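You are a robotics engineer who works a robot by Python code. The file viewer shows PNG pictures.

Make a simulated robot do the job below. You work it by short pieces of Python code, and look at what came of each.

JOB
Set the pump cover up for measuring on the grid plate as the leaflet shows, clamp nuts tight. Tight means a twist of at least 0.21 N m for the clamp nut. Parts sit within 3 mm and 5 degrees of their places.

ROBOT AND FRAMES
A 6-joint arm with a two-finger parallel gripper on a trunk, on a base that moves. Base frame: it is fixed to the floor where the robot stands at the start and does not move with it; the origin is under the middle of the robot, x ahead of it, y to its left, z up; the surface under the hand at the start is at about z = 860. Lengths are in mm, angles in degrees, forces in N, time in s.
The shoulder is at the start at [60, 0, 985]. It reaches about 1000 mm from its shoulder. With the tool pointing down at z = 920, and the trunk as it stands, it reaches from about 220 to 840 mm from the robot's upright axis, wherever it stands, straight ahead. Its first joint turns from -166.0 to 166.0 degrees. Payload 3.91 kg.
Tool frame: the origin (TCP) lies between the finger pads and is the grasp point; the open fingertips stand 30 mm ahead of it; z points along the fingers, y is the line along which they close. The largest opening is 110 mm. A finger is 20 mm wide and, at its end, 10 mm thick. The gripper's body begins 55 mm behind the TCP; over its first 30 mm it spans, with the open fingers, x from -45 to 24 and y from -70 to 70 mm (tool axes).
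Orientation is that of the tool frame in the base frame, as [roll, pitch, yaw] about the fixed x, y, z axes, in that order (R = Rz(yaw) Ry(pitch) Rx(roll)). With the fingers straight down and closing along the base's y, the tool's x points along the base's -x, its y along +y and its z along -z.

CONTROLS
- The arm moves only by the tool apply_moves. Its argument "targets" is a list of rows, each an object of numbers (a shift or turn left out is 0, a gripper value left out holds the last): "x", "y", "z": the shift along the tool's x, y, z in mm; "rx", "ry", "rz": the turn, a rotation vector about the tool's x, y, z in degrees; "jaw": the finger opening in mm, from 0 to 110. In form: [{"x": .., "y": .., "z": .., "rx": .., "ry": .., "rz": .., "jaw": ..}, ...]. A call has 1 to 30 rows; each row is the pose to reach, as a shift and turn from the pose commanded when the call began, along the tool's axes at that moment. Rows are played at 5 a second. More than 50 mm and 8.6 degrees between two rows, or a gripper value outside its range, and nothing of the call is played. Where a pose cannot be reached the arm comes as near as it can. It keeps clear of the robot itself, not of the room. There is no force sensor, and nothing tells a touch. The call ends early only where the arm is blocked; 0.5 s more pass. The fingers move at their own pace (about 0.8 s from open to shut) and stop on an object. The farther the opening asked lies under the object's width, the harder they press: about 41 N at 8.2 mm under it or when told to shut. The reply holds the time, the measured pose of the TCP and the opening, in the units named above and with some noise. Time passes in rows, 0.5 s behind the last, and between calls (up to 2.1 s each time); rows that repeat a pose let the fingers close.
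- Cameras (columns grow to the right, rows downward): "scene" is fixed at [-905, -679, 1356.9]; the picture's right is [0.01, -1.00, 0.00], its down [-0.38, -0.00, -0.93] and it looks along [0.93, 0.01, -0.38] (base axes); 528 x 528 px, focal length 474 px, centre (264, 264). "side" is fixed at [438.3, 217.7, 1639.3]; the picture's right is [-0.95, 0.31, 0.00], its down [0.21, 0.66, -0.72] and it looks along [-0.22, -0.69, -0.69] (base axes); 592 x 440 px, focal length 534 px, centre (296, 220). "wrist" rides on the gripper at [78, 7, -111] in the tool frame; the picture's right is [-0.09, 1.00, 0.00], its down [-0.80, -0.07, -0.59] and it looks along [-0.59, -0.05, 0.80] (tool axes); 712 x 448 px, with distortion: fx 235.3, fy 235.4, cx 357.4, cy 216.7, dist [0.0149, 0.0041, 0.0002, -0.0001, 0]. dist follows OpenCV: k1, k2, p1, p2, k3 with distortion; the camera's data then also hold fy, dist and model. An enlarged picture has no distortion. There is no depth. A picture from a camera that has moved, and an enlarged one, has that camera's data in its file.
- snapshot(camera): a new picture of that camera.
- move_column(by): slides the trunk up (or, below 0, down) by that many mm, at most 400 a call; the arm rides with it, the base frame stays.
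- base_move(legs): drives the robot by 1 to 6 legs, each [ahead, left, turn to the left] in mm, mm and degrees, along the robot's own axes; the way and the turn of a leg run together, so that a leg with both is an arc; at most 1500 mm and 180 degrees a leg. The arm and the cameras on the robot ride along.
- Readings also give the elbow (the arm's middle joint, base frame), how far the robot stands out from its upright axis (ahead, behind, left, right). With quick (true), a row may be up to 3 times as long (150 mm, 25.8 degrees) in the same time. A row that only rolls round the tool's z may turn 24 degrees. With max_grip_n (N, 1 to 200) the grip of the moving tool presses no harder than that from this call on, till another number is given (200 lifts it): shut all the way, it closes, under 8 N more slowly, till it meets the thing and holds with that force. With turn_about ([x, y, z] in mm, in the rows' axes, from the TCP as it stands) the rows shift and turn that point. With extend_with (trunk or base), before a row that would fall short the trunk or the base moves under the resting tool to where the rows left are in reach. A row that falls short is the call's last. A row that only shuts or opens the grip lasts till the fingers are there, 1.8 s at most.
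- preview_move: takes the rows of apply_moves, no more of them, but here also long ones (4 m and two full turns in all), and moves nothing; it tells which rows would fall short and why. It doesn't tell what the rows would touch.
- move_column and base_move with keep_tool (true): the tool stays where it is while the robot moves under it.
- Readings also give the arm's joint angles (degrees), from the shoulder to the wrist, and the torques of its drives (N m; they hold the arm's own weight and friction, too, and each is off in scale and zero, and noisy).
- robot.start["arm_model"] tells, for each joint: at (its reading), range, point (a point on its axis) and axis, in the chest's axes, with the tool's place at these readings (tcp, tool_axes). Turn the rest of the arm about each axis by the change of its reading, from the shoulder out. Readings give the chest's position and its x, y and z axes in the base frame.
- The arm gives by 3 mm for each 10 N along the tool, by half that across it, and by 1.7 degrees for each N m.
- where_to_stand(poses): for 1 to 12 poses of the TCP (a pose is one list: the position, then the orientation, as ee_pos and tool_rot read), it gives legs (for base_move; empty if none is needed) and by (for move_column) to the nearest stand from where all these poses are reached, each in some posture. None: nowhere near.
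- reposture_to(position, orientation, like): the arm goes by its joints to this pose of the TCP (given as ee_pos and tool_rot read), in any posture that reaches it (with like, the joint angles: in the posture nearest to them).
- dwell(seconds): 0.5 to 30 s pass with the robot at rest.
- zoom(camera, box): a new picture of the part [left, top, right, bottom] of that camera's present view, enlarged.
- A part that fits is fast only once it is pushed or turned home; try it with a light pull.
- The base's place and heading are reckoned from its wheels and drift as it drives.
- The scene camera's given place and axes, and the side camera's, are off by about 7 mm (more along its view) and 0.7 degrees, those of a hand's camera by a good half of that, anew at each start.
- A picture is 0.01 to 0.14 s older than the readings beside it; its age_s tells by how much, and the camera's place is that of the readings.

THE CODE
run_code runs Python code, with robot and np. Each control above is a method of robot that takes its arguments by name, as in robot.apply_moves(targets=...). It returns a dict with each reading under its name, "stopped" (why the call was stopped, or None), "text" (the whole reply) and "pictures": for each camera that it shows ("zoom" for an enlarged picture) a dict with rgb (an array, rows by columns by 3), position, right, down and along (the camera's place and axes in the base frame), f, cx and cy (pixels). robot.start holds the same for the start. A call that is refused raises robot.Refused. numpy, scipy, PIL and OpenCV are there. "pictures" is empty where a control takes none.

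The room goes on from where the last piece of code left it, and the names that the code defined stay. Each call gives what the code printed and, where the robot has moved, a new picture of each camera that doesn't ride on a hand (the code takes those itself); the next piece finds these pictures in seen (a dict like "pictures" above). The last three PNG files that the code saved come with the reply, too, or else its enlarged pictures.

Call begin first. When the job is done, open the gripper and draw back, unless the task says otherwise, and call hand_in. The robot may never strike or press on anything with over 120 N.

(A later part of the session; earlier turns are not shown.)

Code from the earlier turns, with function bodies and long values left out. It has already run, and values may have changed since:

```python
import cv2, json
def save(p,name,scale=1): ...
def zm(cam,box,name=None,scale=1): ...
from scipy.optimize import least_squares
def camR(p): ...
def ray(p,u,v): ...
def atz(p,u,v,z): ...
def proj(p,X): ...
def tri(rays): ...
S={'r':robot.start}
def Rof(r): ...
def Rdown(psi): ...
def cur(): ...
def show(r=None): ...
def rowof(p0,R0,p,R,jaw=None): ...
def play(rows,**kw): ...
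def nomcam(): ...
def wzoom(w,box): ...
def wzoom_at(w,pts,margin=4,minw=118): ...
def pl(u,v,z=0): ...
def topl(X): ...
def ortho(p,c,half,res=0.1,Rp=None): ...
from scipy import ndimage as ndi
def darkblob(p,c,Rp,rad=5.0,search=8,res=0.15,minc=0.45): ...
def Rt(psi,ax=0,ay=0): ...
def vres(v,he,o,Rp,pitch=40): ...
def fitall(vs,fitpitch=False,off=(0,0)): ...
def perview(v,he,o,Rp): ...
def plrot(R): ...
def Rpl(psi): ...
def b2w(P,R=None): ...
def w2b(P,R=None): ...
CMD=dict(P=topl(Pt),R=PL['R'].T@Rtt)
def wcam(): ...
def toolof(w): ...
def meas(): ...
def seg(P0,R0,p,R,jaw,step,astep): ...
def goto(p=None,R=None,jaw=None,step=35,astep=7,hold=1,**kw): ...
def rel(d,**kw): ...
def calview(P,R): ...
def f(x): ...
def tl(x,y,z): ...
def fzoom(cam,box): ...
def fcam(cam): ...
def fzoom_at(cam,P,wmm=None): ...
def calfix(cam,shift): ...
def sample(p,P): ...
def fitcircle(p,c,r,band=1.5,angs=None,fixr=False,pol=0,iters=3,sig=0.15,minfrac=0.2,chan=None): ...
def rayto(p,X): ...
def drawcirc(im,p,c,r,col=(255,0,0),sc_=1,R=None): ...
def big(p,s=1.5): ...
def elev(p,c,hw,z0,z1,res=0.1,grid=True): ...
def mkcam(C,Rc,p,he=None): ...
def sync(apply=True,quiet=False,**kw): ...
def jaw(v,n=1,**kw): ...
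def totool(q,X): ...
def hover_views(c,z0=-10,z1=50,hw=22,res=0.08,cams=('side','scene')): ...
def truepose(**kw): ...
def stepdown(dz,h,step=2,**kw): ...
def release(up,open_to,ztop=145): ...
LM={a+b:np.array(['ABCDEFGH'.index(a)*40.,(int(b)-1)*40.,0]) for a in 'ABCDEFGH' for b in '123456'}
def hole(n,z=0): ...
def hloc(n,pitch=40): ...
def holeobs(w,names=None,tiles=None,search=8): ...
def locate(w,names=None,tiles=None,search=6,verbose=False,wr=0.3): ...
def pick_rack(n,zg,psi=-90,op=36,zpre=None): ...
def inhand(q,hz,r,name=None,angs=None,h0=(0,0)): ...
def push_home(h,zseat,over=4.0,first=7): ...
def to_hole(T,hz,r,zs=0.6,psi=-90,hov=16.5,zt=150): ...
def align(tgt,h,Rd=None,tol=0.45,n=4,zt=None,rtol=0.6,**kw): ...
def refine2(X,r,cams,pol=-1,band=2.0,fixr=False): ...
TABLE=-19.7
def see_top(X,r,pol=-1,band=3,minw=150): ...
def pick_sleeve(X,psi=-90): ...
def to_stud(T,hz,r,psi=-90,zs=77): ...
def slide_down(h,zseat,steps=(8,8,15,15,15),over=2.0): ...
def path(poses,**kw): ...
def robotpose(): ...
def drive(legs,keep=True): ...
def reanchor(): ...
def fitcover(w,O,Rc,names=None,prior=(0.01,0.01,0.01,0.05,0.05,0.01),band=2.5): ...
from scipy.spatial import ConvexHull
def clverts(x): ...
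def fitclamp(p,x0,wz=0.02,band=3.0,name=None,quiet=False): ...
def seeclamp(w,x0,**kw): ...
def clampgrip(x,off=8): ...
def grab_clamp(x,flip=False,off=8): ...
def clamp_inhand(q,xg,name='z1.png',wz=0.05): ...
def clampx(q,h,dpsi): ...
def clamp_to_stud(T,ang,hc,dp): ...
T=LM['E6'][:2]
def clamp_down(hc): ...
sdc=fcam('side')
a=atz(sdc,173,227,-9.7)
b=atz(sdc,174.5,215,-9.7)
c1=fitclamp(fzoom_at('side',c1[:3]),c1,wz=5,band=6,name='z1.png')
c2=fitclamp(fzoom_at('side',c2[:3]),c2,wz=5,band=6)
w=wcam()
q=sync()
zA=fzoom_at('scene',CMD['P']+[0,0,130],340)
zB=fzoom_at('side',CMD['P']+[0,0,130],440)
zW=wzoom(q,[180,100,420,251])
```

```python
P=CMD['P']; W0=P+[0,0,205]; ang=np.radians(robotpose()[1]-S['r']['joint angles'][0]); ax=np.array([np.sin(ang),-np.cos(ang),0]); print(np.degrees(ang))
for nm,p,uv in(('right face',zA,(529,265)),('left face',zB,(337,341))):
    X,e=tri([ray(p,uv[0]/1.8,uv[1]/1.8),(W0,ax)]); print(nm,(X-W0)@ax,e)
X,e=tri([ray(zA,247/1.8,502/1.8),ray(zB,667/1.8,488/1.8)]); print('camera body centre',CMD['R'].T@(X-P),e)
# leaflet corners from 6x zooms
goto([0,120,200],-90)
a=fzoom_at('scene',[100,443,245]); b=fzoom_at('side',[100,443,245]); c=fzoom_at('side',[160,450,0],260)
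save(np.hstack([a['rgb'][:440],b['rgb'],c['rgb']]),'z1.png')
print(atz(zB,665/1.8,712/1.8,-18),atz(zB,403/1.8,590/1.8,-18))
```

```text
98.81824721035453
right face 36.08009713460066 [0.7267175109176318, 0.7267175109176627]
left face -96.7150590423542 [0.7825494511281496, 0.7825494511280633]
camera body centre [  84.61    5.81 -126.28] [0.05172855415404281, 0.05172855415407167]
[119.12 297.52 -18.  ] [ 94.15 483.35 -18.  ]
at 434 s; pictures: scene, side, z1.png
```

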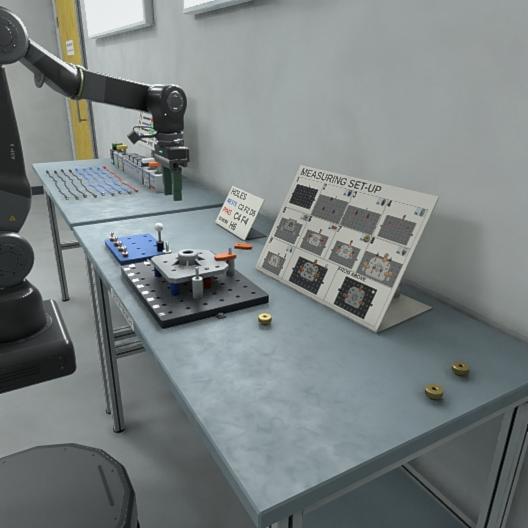

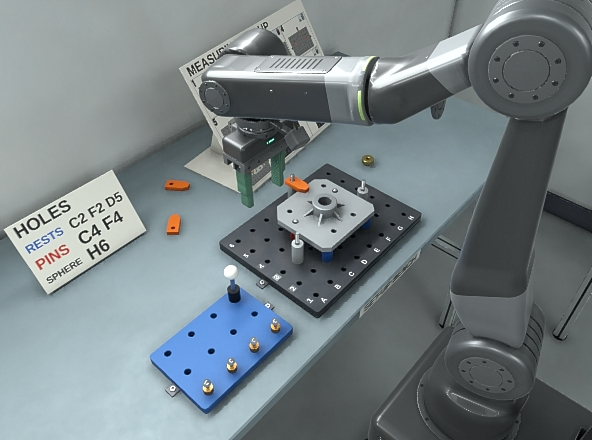

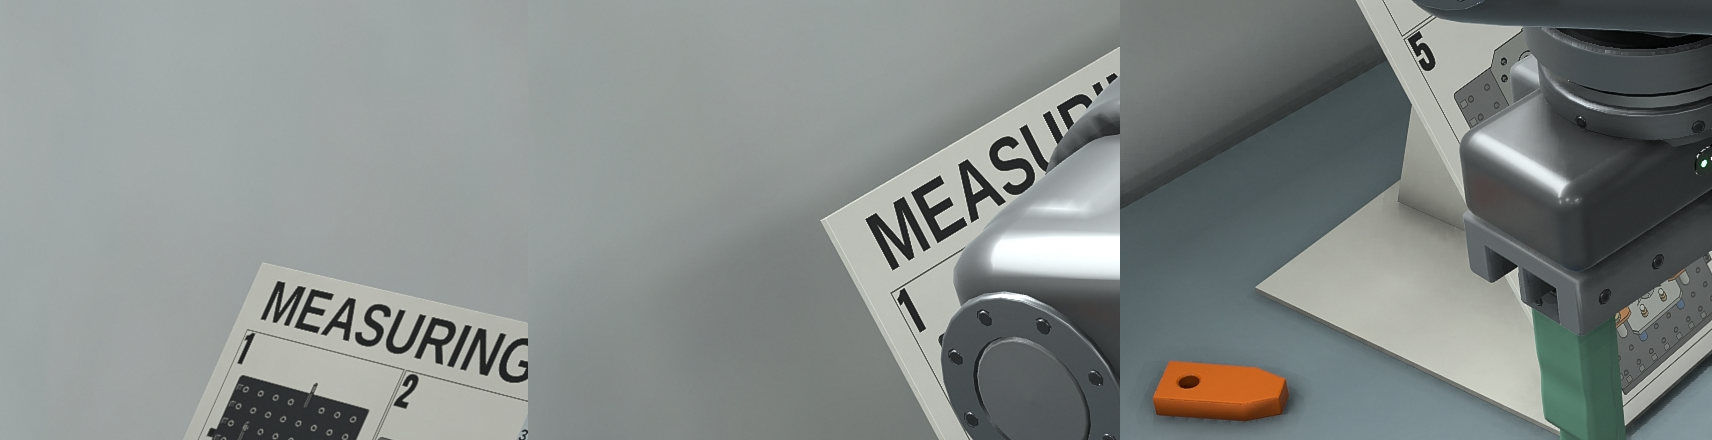

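```python
print('rear edge',[atz(fcam('side'),*uv,TABLE) for uv in[(338,52),(150,150),(60,200)]])
c1=np.array([30,447.2,-10.8,-54.5]); c2=np.array([-55,335.8,-10.8,44.3])
goto([-30,250,170],-20,jaw=44); sync()
goto([*clampgrip(c2),130],44.3); w=wcam(); c2=seeclamp(w,c2,wz=5,band=5)
goto([*clampgrip(c2),65],c2[3],step=20); w=wcam(); c2=seeclamp(w,c2,wz=0.3,name='z1.png'); show()
c1=seeclamp(w,c1,wz=5,band=5) if 0 else c1
save(fzoom_at('side',CMD['P']+[0,0,40],400),'z2.png',1.5)
```

```text
rear edge [array([783.63, 573.74, -19.7 ]), array([ 83.06, 598.99, -19.7 ]), array([-159.94,  598.3 ,  -19.7 ])]
sync n 12 rms 0.032 true-cmd [-2.45 -0.56  0.24] [-0.15 -0.41  0.18]
   clamp [-56.74 335.06 -10.81  44.26] n 125 inl 0.89
   clamp [-57.64 332.17 -10.56  44.71] n 97 inl 0.87
t 440.0 pos [443.1, -607.5, 945.8] rot [-179.9, 0.1, -105.9] open 44.0 q [-13.5, 51.3, 0.0, 53.7, 0.2, 74.9, -120.4] tq [0.79, -23.71, -0.47, -11.99, -1.15, -0.11, 0.08] stop None
at 440 s; pictures: scene, side, z1.png, z2.png
```

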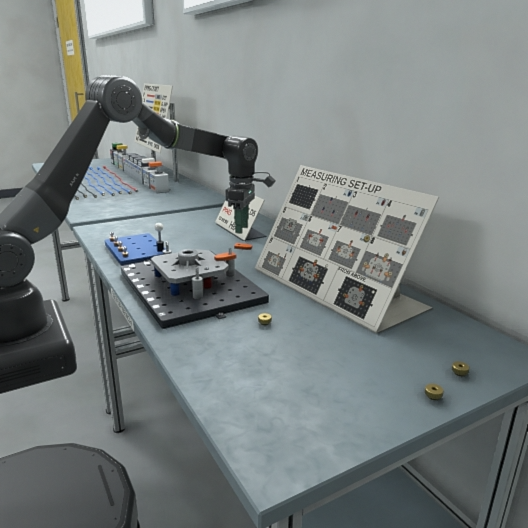

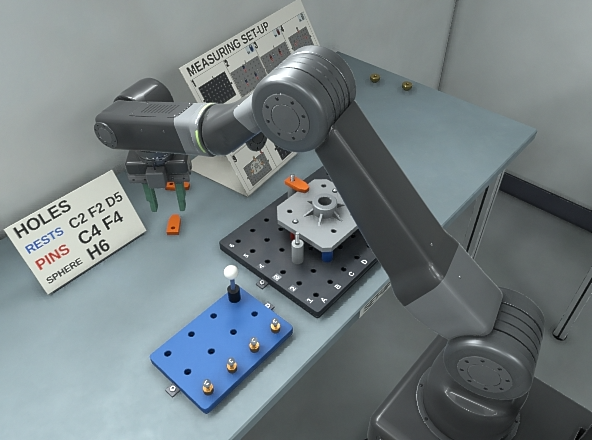

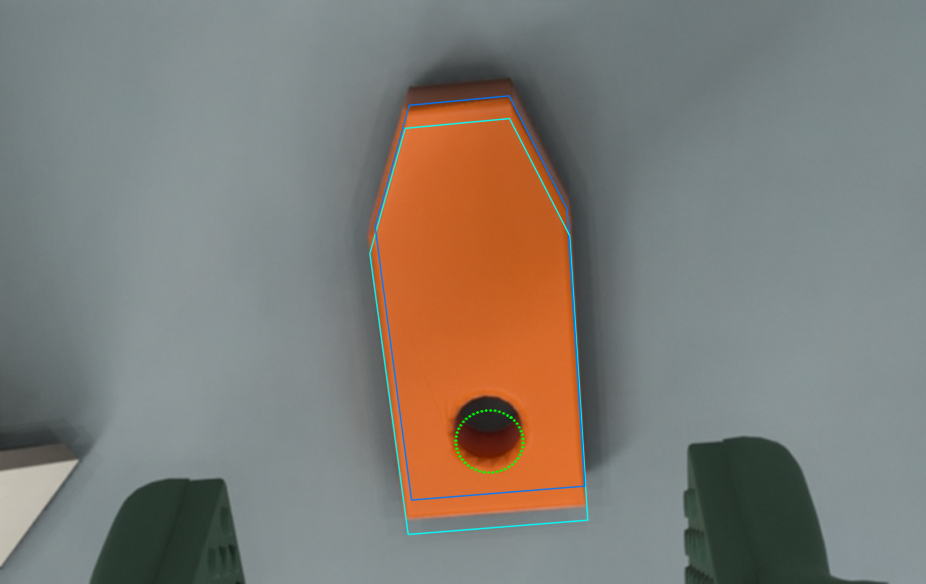

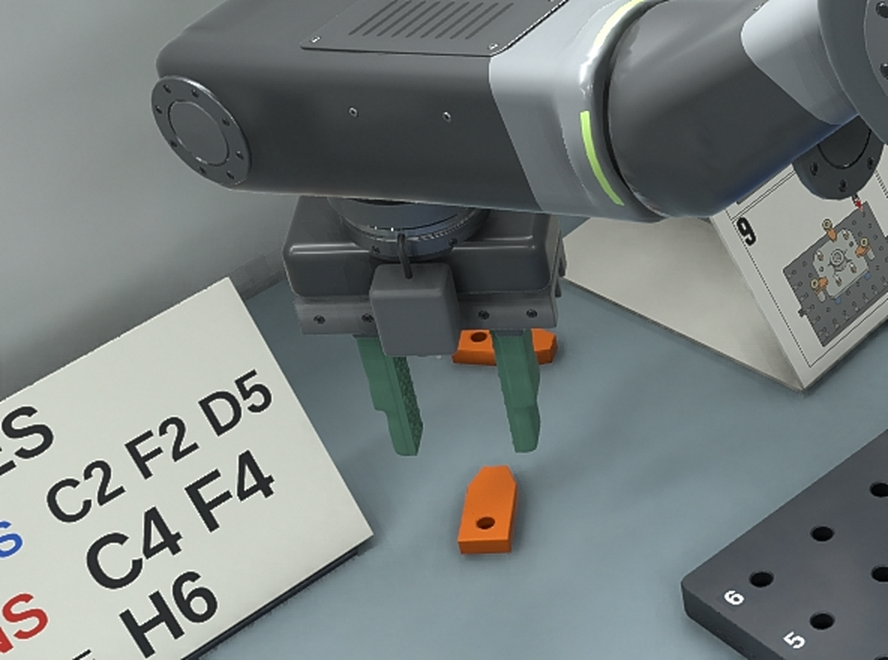

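```python
def fitclamp(p,x0,wz=0.02,band=4.0,name=None,quiet=False):
    x=np.array(x0,float); img=p['rgb'].astype(np.float32); oc=(img[...,0]-img[...,2])/(img.sum(2)+30)
    mmpx=np.linalg.norm(x[:3]-p['position'])/p['f']
    for it in range(6):
        uv=proj(p,clverts(x)); hv=ConvexHull(uv).vertices; obs=[]; bm=max(0.8,band/1.5**it); b=bm/mmpx
        for i,j in zip(hv,np.roll(hv,-1)):
            L=np.linalg.norm(uv[j]-uv[i]); 
            if L*mmpx<4: continue
            t=(uv[j]-uv[i])/L; n=np.array([t[1],-t[0]])
            for s_ in np.linspace(0.12,0.88,int(L*mmpx/1.2)):
                c=uv[i]+s_*(uv[j]-uv[i]); ss=np.arange(-b-3,b+3,0.25); pts=c+ss[:,None]*n
                pr=ndi.map_coordinates(oc,[pts[:,1],pts[:,0]],order=1,mode='nearest'); g=-ndi.gaussian_filter1d(pr,4,order=1,mode='nearest'); g[np.abs(ss)>b]=0; k=g.argmax()
                if pr[:k+1].max()-pr[k:].min()>0.12 and pr[k:].min()<0.1: obs.append((i,j,pts[k]))
        def res(y):
            uv=proj(p,clverts(y)); out=[]
            for i,j,pt in obs:
                t=uv[j]-uv[i]; t/=np.linalg.norm(t); out.append(((pt-uv[i])@np.array([t[1],-t[0]]))*mmpx)
            return np.array(out)
        for k in range(2):
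            wt=1/np.sqrt(1+(res(x)/(bm/3))**2)
            x=least_squares(lambda y:np.r_[res(y)*wt,(y[2]-x0[2])*(wz if it>2 else 20)],x).x
    if not quiet: print('   clamp',x,'n',len(obs),'inl %.2f'%np.mean(np.abs(res(x))<0.25))
    if name:
        im=big(p,1.3); uv=(proj(p,clverts(x))+.5)*1.3-.5
        for k in range(6):
            for o_ in(0,6): cv2.line(im,tuple(np.int32(uv[k+o_]*16)),tuple(np.int32(uv[(k+1)%6+o_]*16)),(0,255,255) if o_==0 else (0,120,255),1,cv2.LINE_AA,4)
        drawcirc(im,p,x[:3]-[0,0,.8],4.35,(0,255,0),1.3); save(im,name)
    return x
c2=seeclamp(w,c2,wz=0.05,name='z3.png'); c2=seeclamp(w,c2,wz=0.05,name='z3.png')
```

```text
clamp [-57.07 332.81 -13.14  45.15] n 116 inl 0.66
   clamp [-56.62 333.22 -12.01  44.72] n 117 inl 0.89
at 440 s; pictures: z3.png
```

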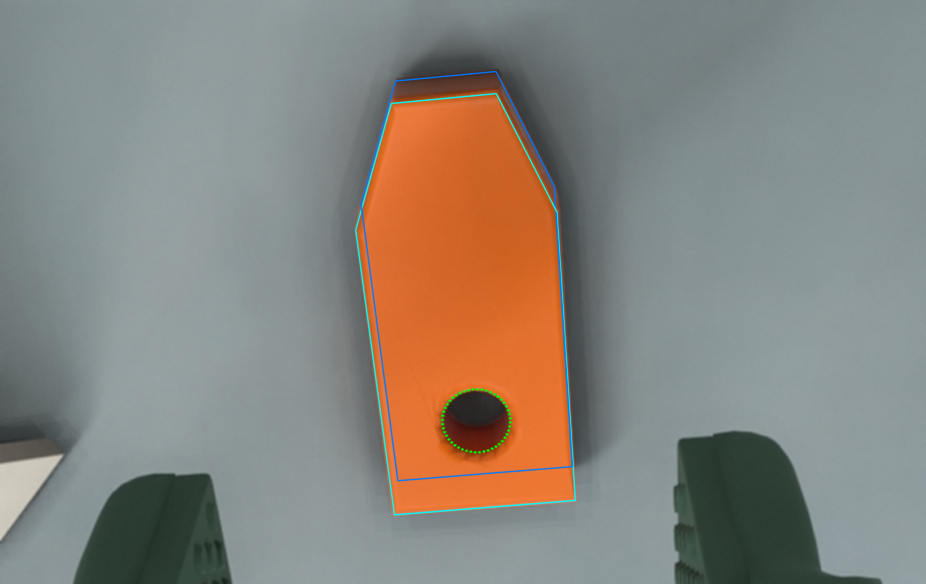

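```python
def seeclamp(w,x0,**kw):
    z=wzoom_at(w,clverts(np.array(x0,float)),margin=10); x=fitclamp(z,x0,**{**kw,'quiet':True,'name':None}); x[2]=x0[2] if kw.get('wz',0)>1 else x[2]
    return fitclamp(z,x,**kw)
def grab_clamp(x,psi=None,off=8):
    goto([*clampgrip(x,off),30],x[3] if psi is None else psi,step=12); w=wcam(); x=seeclamp(w,x,wz=0.1)
    goto([*clampgrip(x,off),np.clip(x[2],-12.5,-9)+22.4],x[3] if psi is None else psi,step=6)
    jaw(0,max_grip_n=35); jaw(0); print('open',S['r']['opening'])
    rel([0,0,10],step=4,hold=0); rel([0,0,20],step=15)
    x=x+[0,0,30,0]
    if psi is not None:
        g=clampgrip(x,off); x[3]=psi; x[:2]=g-(clampgrip(x,off)-x[:2])
    return x
xg=grab_clamp(c2); w=wcam(); hc,dp=clamp_inhand(w,xg)
goto([-40,320,150],step=25,hold=0); goto([0,200,150],10,hold=0)
T=LM['B3'][:2]; hc,dp=clamp_to_stud(T,0,hc,dp)
```

```text
clamp [-56.7  333.33 -12.45  44.25] n 116 inl 0.92
open 23.2
   clamp [-57.24 333.08  19.11  43.91] n 118 inl 0.89
   in hand: hole top [-8.56 -0.2  20.83] dpsi -0.33
sync n 11 rms 0.048 true-cmd [0.08 0.23 1.1 ] [ 0.07  0.05 -0.2 ]
   clamp [39.83 78.99 85.61 -0.33] n 118 inl 0.85
   in hand: hole top [-8.62 -0.22 20.87] dpsi -0.43
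  align err [0.16 1.   0.  ] [ 0.01 -0.07  0.33] n 8 z 85.61
  align err [ 0.21 -0.04  0.  ] [ 0.02 -0.05  0.33] n 9 z 86.05
at 453 s; pictures: scene, side, z1.png, z2.png
```

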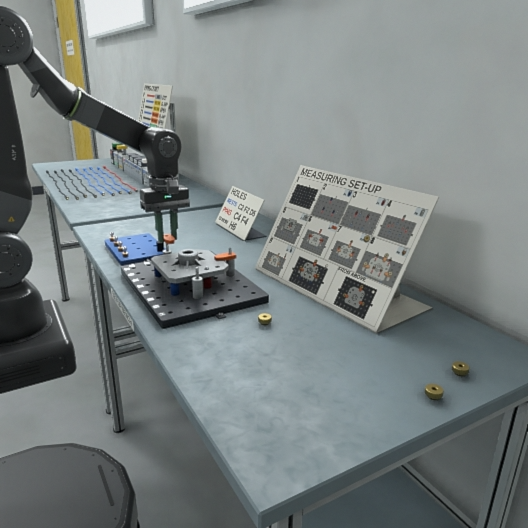

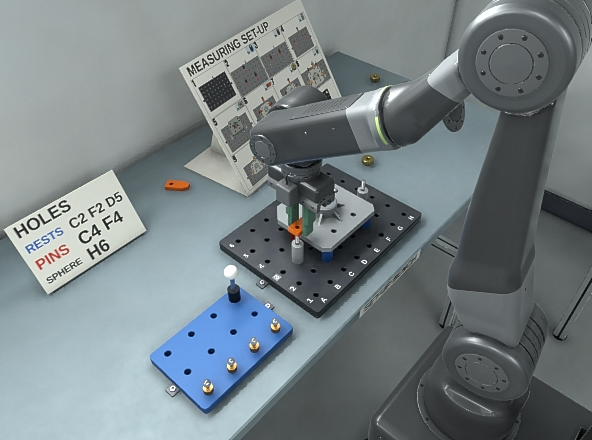

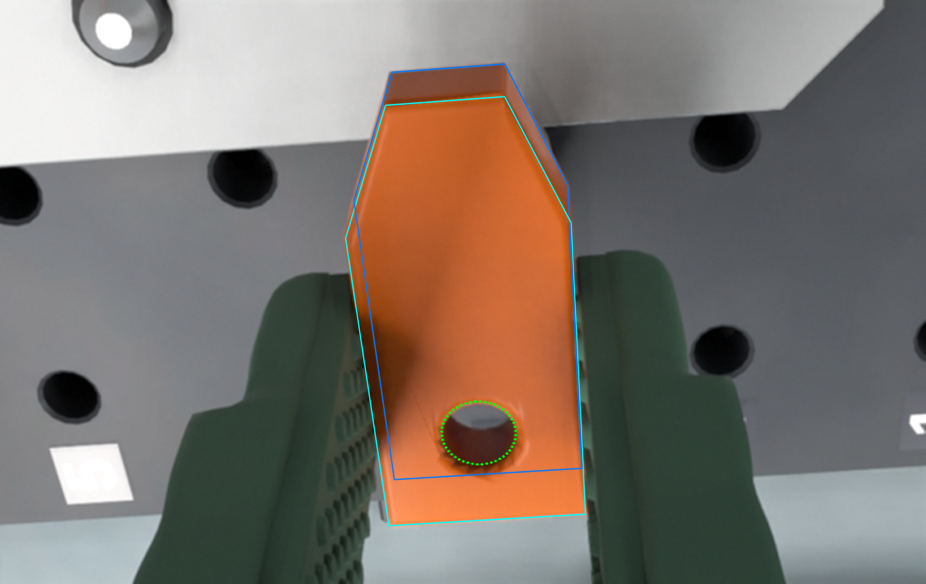

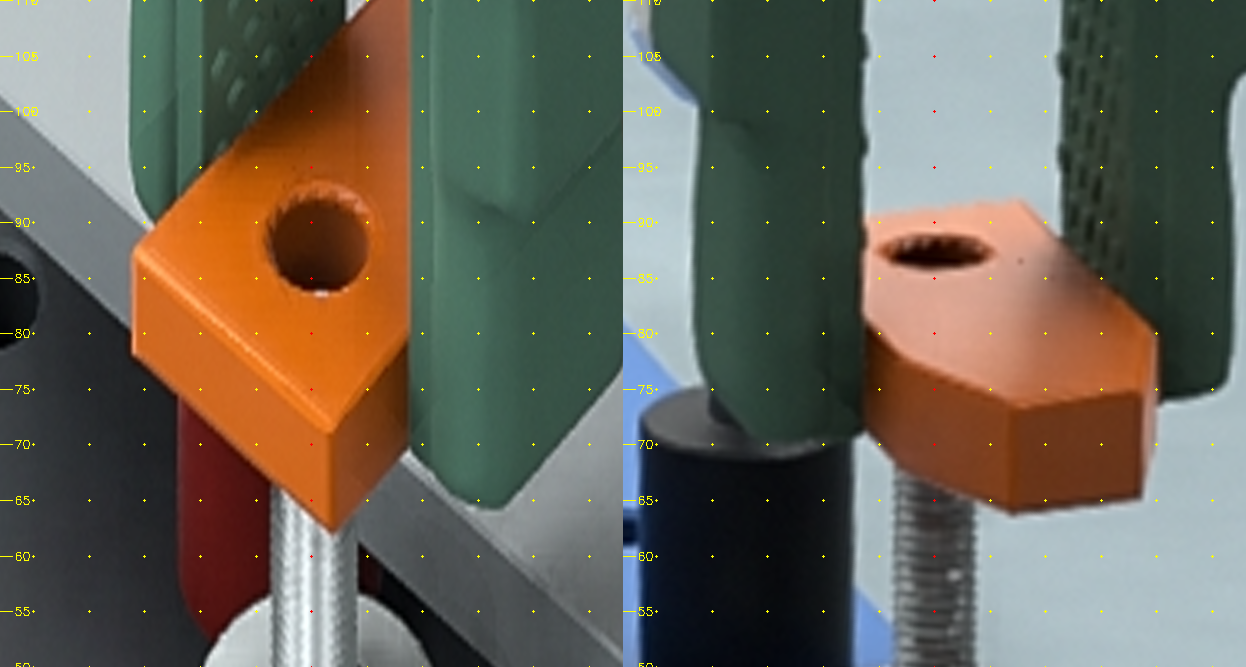

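```python
def clamp_down(hc):
    for s_ in(5,4,8,7):
        q,d=stepdown(s_,hc,step=2)
        if d[2]>2.2: print('BLOCKED'); return False,d[2],q
    P,R=toolof(q); gap=(P+R@hc)[2]-55.1
    q,d=stepdown(gap+1.0,hc,step=2); P,R=toolof(q); gap=(P+R@hc)[2]-55.1; print('gap',gap)
    return abs(gap)<1.6,d[2],q
rel([-0.45,0,0])
ok,dz,q=clamp_down(hc)
if ok:
    jaw(40); jaw(40); rel([0,0,30],step=10,hold=0); goto([50,80,140],0,jaw=60); q=sync()
    x=seeclamp(q,[40,80,55.1,0],wz=2,band=1.5,name='z1.png')
save(np.hstack(hover_views(T,25,85,hw=45,res=0.125)),'z2.png')
```

```text
down: held pt [39.44 80.34 81.19] true-cmd [0.01 0.33 0.36] tq -10.87 -11.45 n 7
  down: held pt [38.96 80.48 76.99] true-cmd [-0.48  0.46  0.16] tq -10.79 -10.11 n 7
  down: held pt [39.19 79.75 69.16] true-cmd [-0.26 -0.27  0.33] tq -12.03 -11.05 n 7
  down: held pt [39.62 79.8  61.86] true-cmd [ 0.19 -0.21  0.03] tq -11.79 -10.64 n 7
  down: held pt [39.19 80.02 54.72] true-cmd [-0.23 -0.01  0.64] tq -11.04 -10.05 n 7
gap -0.37987652221328716
sync n 11 rms 0.063 true-cmd [-1.29 -0.11  0.24] [-0.09  0.03  0.13]
   clamp [39.43 80.12 55.2   0.12] n 119 inl 0.76
at 463 s; pictures: scene, side, z1.png, z2.png
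```

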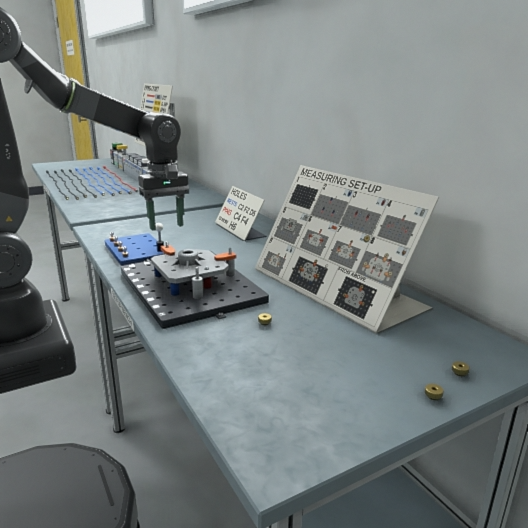

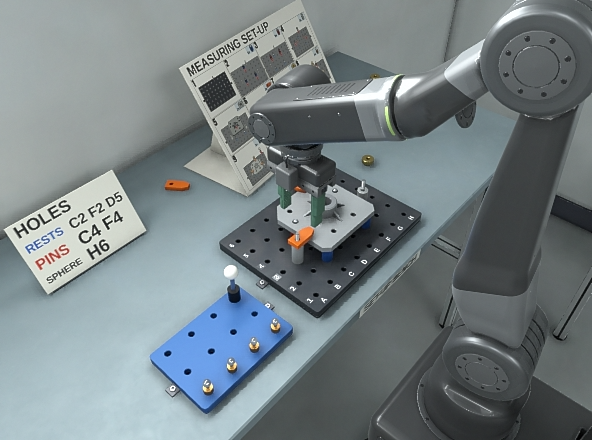

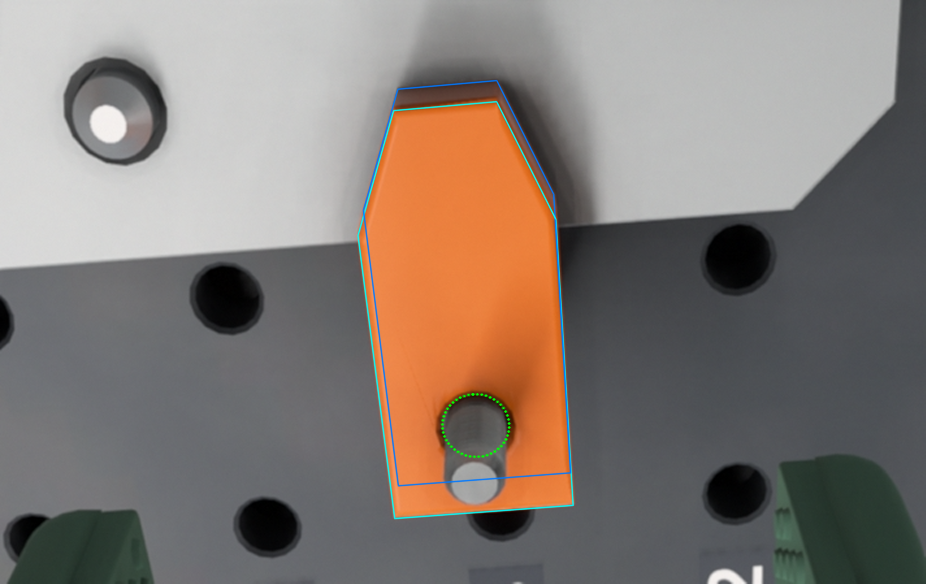

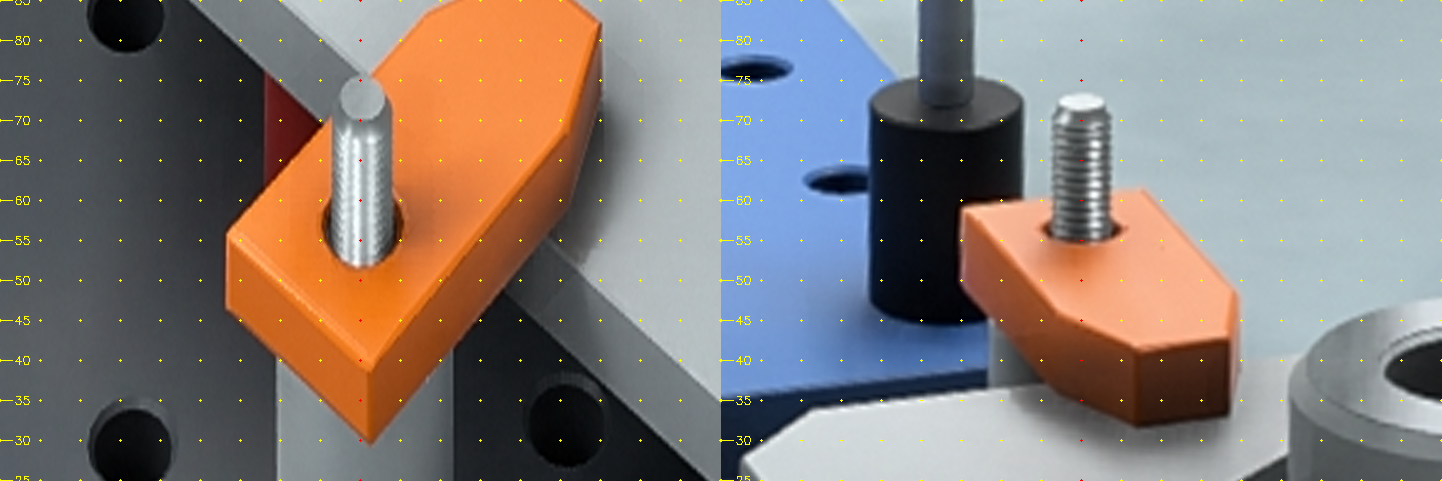

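```python
goto([-5,200,150],-64,jaw=44); sync()
goto([-8,330,110],-64,step=25); goto([-8,438,70],-64,step=20); show()
w=wcam(); c1=seeclamp(w,c1,wz=5,band=5,name='z1.png')
goto([-5,440,45],-64,step=12)
goto([15,440,45],-64,step=10)
save(fzoom_at('side',CMD['P']+[0,0,100],480),'z2.png',1.7); save(fzoom_at('scene',CMD['P']+[0,0,100],400),'z3.png',1.7)
```

```text
sync n 14 rms 0.062 true-cmd [ 0.39  1.39 -0.97] [ 0.08  0.16 -0.05]
t 469.3 pos [455.0, -712.1, 953.0] rot [-179.8, -0.4, 146.0] open 44.1 q [-8.5, 65.7, 0.0, 23.9, -0.2, 90.5, -17.1] tq [0.84, -27.82, -0.34, -13.69, -1.03, -0.12, 0.03] stop None
   clamp [ 29.4  447.94 -10.85 -55.24] n 131 inl 0.71
at 471 s; pictures: scene, side, z1.png, z2.png, z3.png
```

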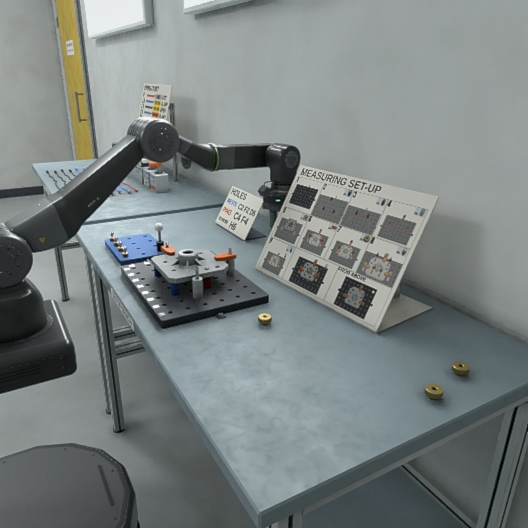

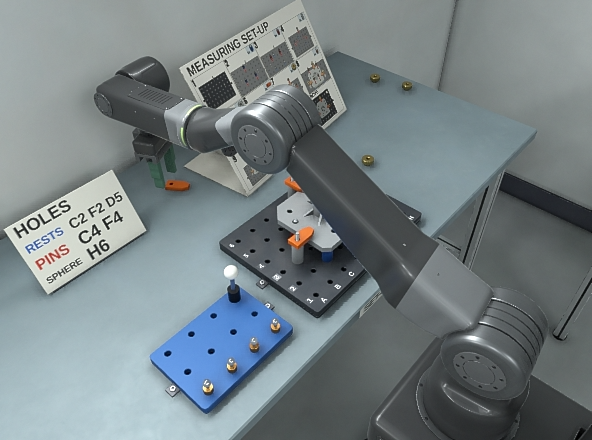

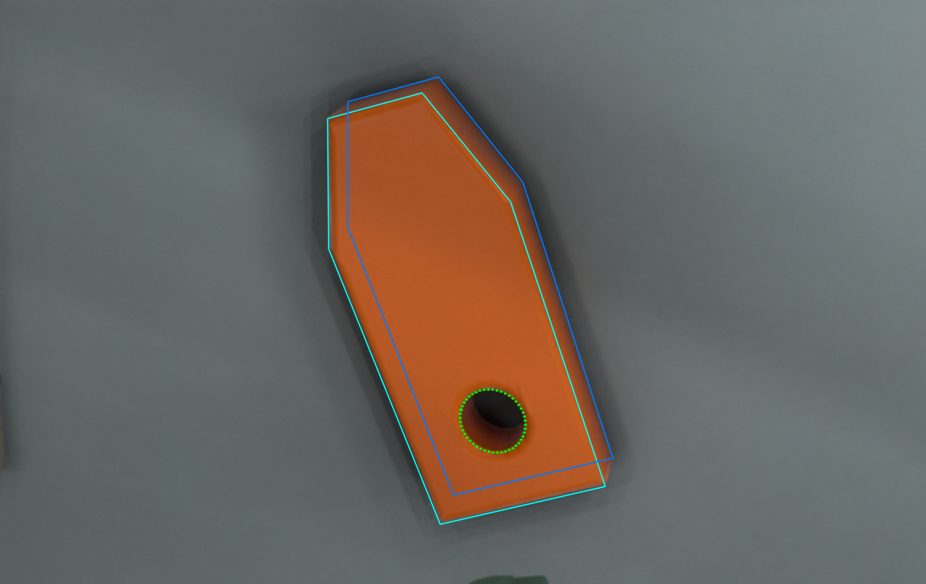

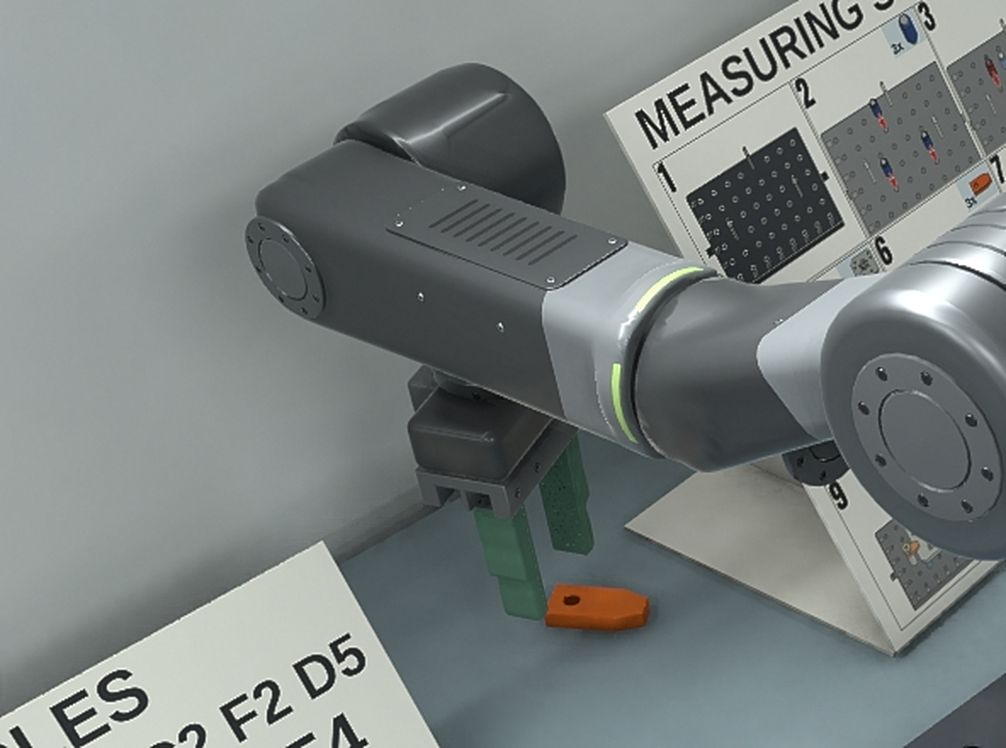

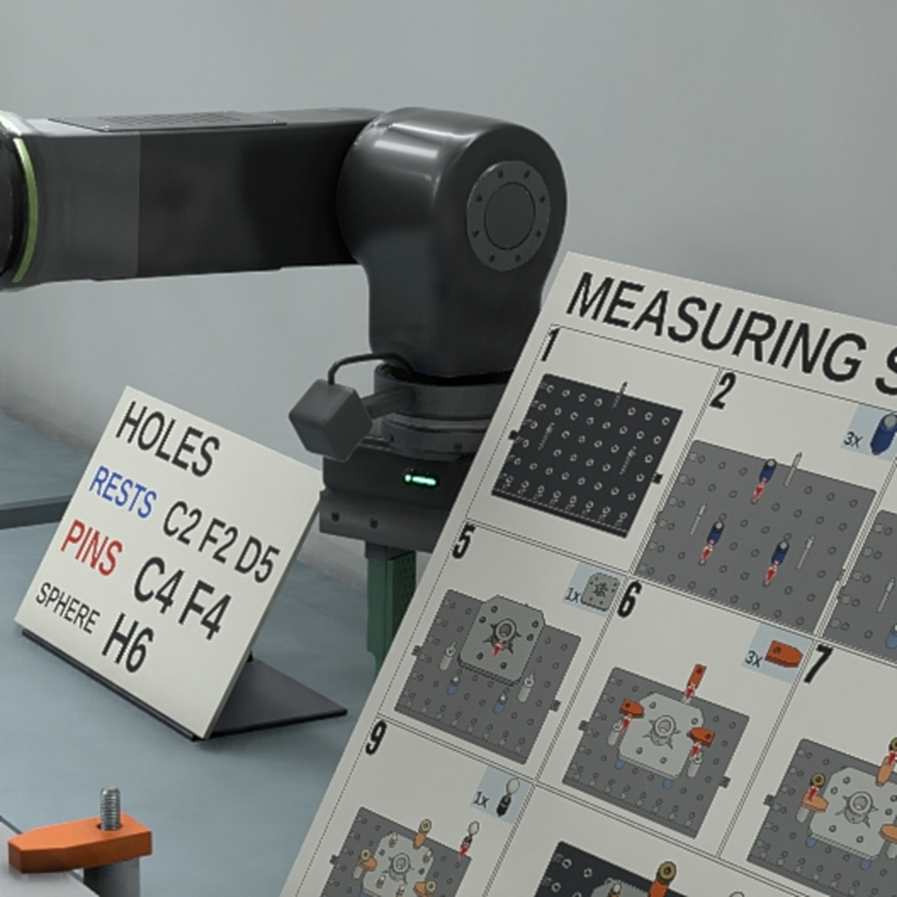

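```python
goto([*clampgrip(c1,7),38],-63,step=8)
xg=grab_clamp(c1,psi=-63,off=7)
goto([-5,438,45],-63,step=10)
w=wcam(); xg=np.r_[CMD['P']+CMD['R']@np.array([-7.5,0,22]),-63]; hc,dp=clamp_inhand(w,xg,name='z3.png')
goto([-8,430,75],step=15,hold=0); goto([-8,320,120],step=25,hold=0); goto([20,200,170],-90,hold=0)
goto([200,100,170],-170,hold=0)
T=LM['G3'][:2]; hc,dp=clamp_to_stud(T,-180,hc,dp)
```

```text
clamp [ 29.03 448.92 -11.47 -55.23] n 117 inl 0.91
open 23.5
   clamp [ -9.38 447.04  21.46 -63.98] n 118 inl 0.81
   in hand: hole top [-10.04  -0.2   23.54] dpsi -0.98
sync n 12 rms 0.112 true-cmd [ 1.09 -0.61  2.21] [0.02 0.18 0.28]
   clamp [ 240.21   80.24   87.44 -180.31] n 117 inl 0.79
   in hand: hole top [-9.98 -0.24 23.49] dpsi -1.03
  align err [-0.41 -0.23  0.  ] [-0.08  0.27  0.31] n 8 z 87.59
  align err [-0.35 -0.03  0.  ] [-0.1   0.3   0.31] n 8 z 86.66
at 489 s; pictures: scene, side, z3.png, z1.png, z2.png
```

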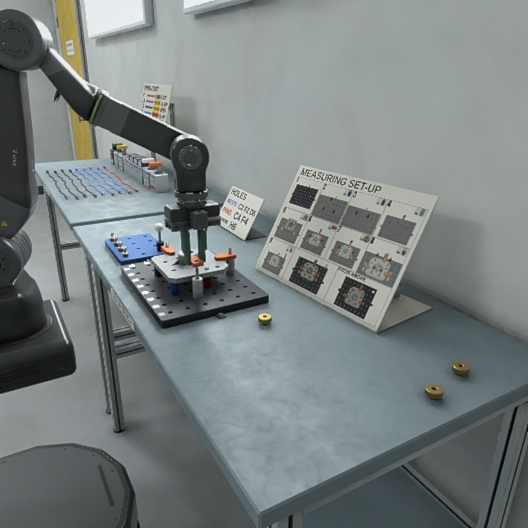

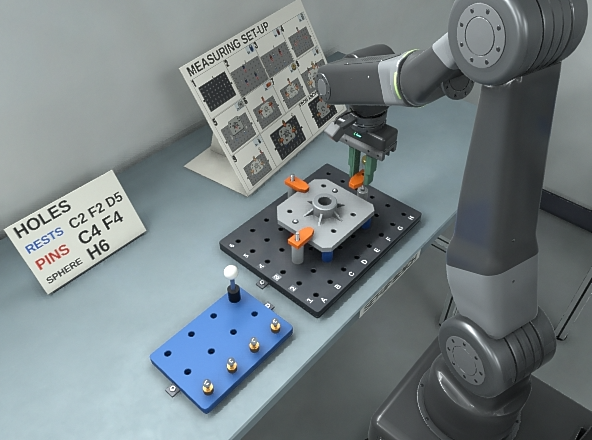

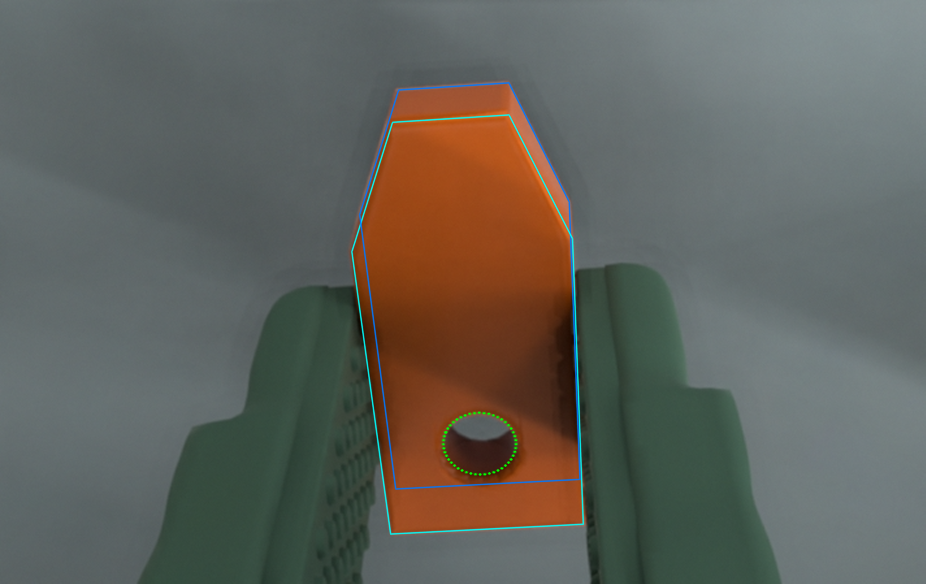

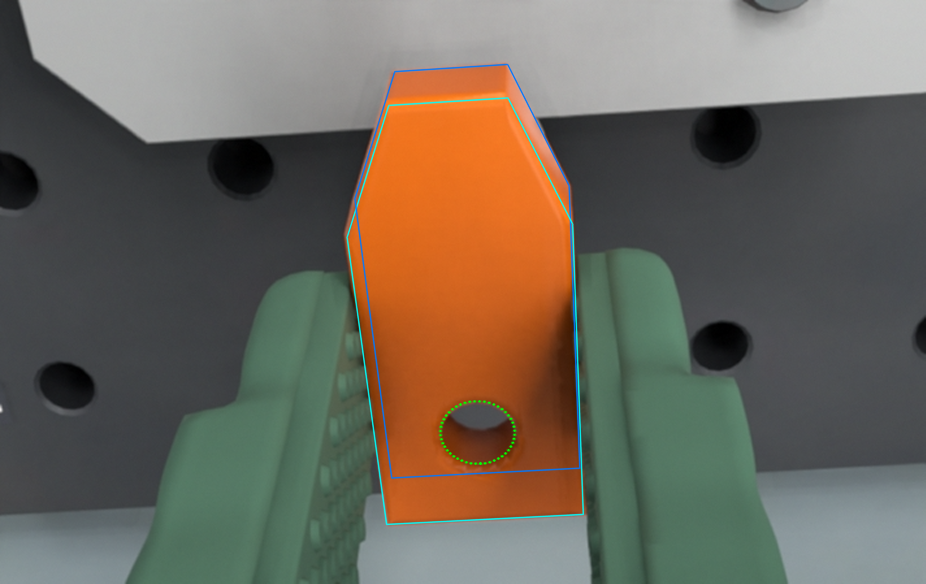

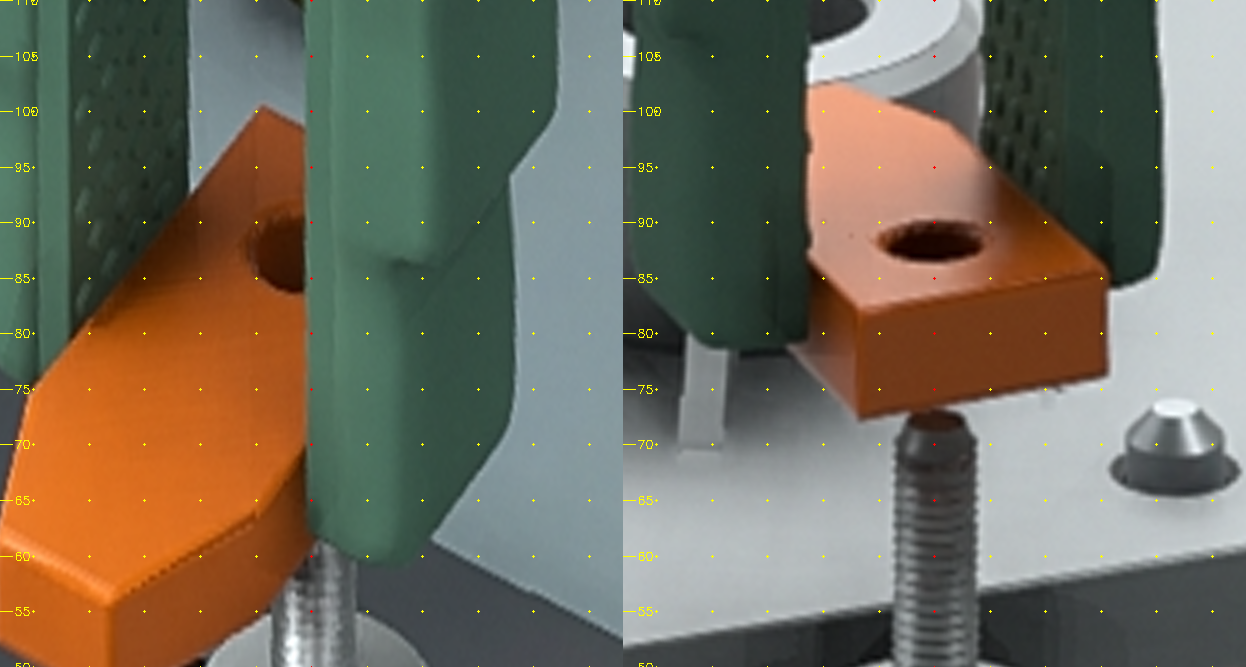

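```python
rel([0.9,-0.15,0])
ok,dz,q=clamp_down(hc)
if ok:
    jaw(40); jaw(40); rel([0,0,30],step=10,hold=0); goto([230,80,140],-180,jaw=60); q=sync()
    x=seeclamp(q,[240,80,55.1,-180],wz=2,band=1.5,name='z1.png')
    goto([300,120,170],-90,jaw=50); q=sync(); save(q,'w.png',1.5)
save(np.hstack(hover_views(T,25,85,hw=45,res=0.125)),'z2.png')
```

```text
down: held pt [241.67  79.42  82.48] true-cmd [ 0.57 -0.45  0.35] tq -13.58 -11.36 n 8
  down: held pt [241.32  80.07  77.85] true-cmd [ 0.2   0.21 -0.3 ] tq -13.43 -10.91 n 6
  down: held pt [240.82  79.71  69.23] true-cmd [-0.32 -0.16 -0.92] tq -13.23 -10.02 n 6
  down: held pt [241.05  79.3   62.75] true-cmd [-0.07 -0.61 -0.39] tq -12.65 -10.69 n 6
  down: held pt [241.36  79.44  55.23] true-cmd [ 0.26 -0.46  0.75] tq -12.25 -8.89 n 6
gap 0.13183462198457363
sync n 12 rms 0.096 true-cmd [-0.36 -0.01 -0.13] [-0.34 -0.14  0.26]
   clamp [ 240.9    79.56   55.14 -179.34] n 120 inl 0.46
sync n 12 rms 0.085 true-cmd [ 0.67  0.68 -1.12] [ 0.23  0.4  -0.21]
at 501 s; pictures: scene, side, z1.png, w.png, z2.png
```

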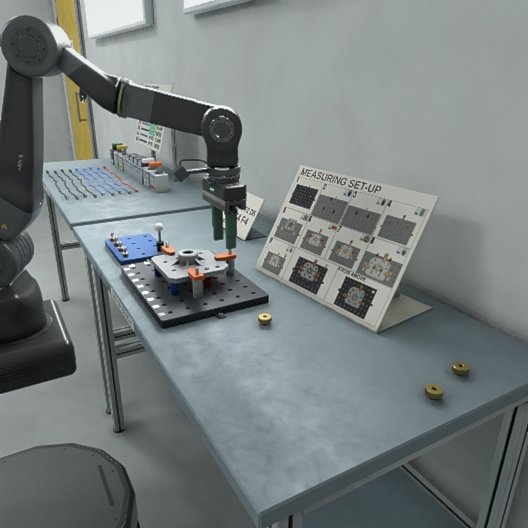

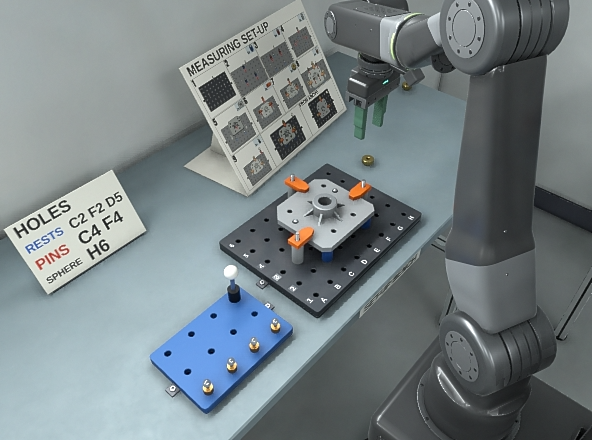

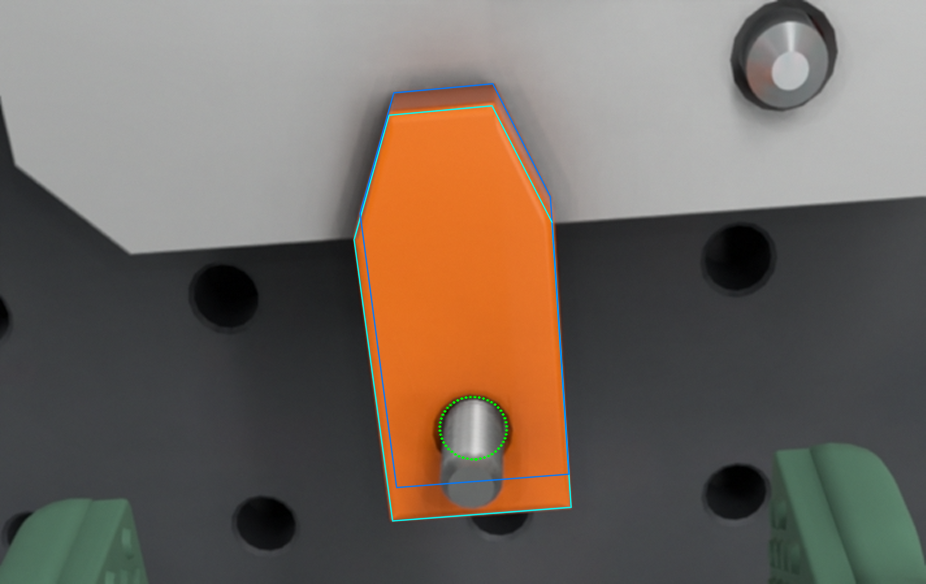

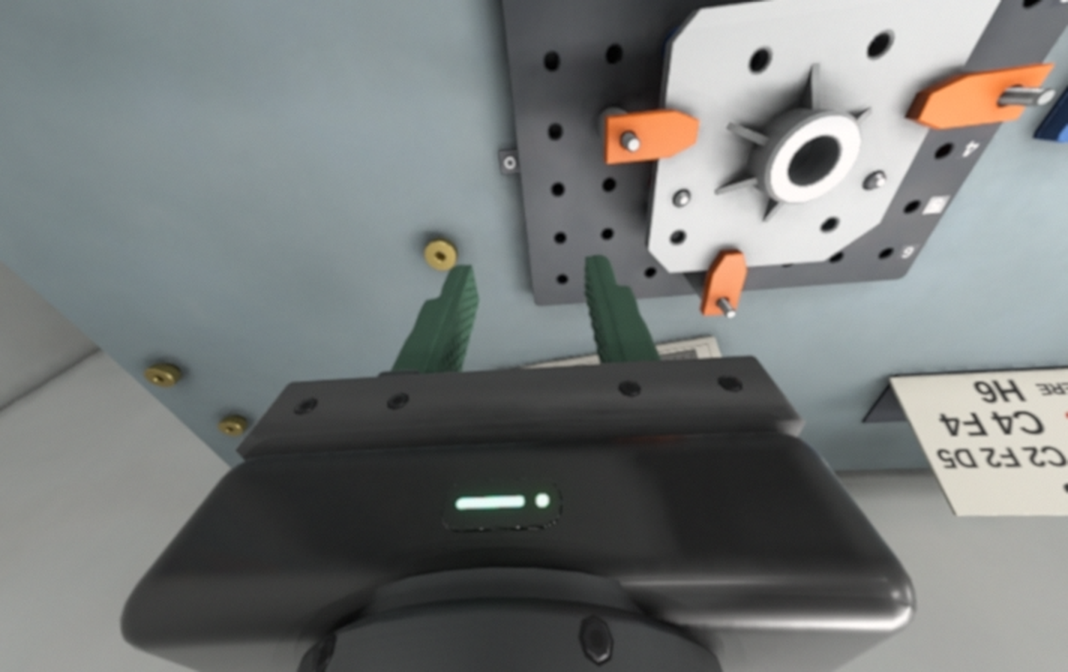

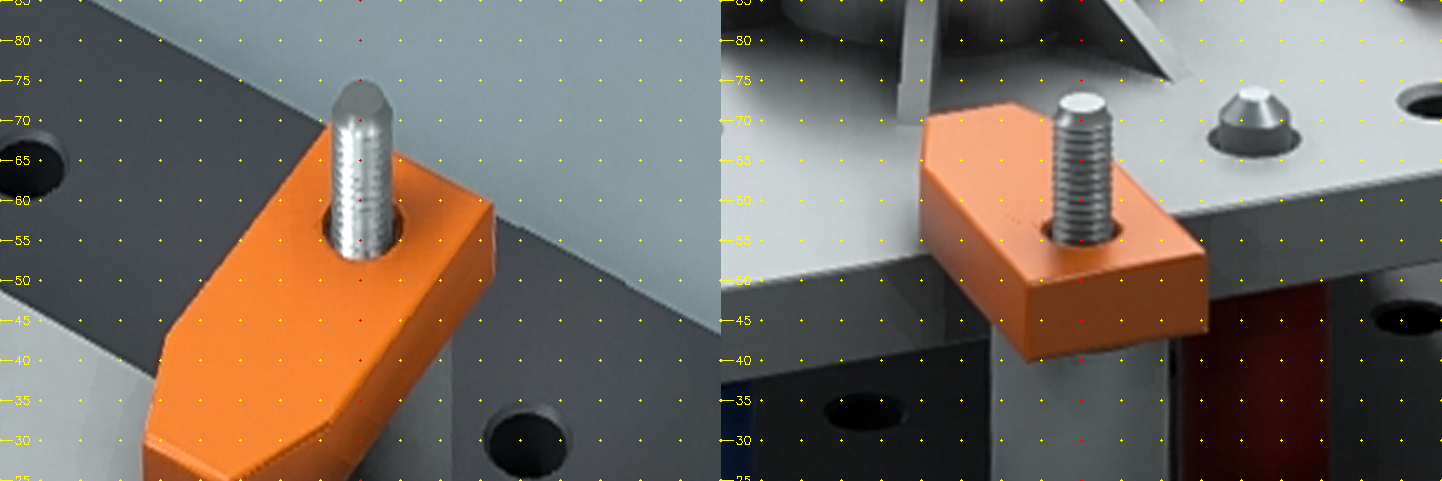

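```python
NUTH=16.6
def seenut(p_cam,X,band=3,name=None):
    z=wzoom_at(p_cam,[X],minw=130); c=fitcircle(z,X,13.6,band=band,chan=(-1,-0.3,1.3))
    b=fitcircle(z,c[0]-[0,0,0.8],4.3,band=0.9,pol=1)
    print('   nut rim',c[0],round(c[1],2),round(c[2],2),'bore',b[0],round(b[1],2),round(b[2],2))
    if name:
        im=big(z,1.3); drawcirc(im,z,c[0],c[1],sc_=1.3); drawcirc(im,z,b[0],b[1],(0,255,0),sc_=1.3); save(im,name)
    return c,b
X=np.array([387.4,169.5,-3.05])
goto([387.4,150,120],-90,jaw=46); sync()
goto([*X[:2],50],-90,step=20); q,P,R=truepose(); print(P-CMD['P'],q.get('nh'))
c,b=seenut(wcam(),X,name='z1.png'); c,b=seenut(q,X)
```

```text
sync n 8 rms 0.067 true-cmd [0.12 0.81 1.32] [-0.17 -0.35  0.28]
[-0.23 -1.1  -0.15] 6
   nut rim [387.67 170.5   -3.05] 13.9 0.76 bore [387.63 170.69  -3.85] 4.63 0.54
   nut rim [387.3  169.3   -3.05] 13.88 0.76 bore [387.23 169.49  -3.85] 4.63 0.57
at 504 s; pictures: scene, side, z1.png
```

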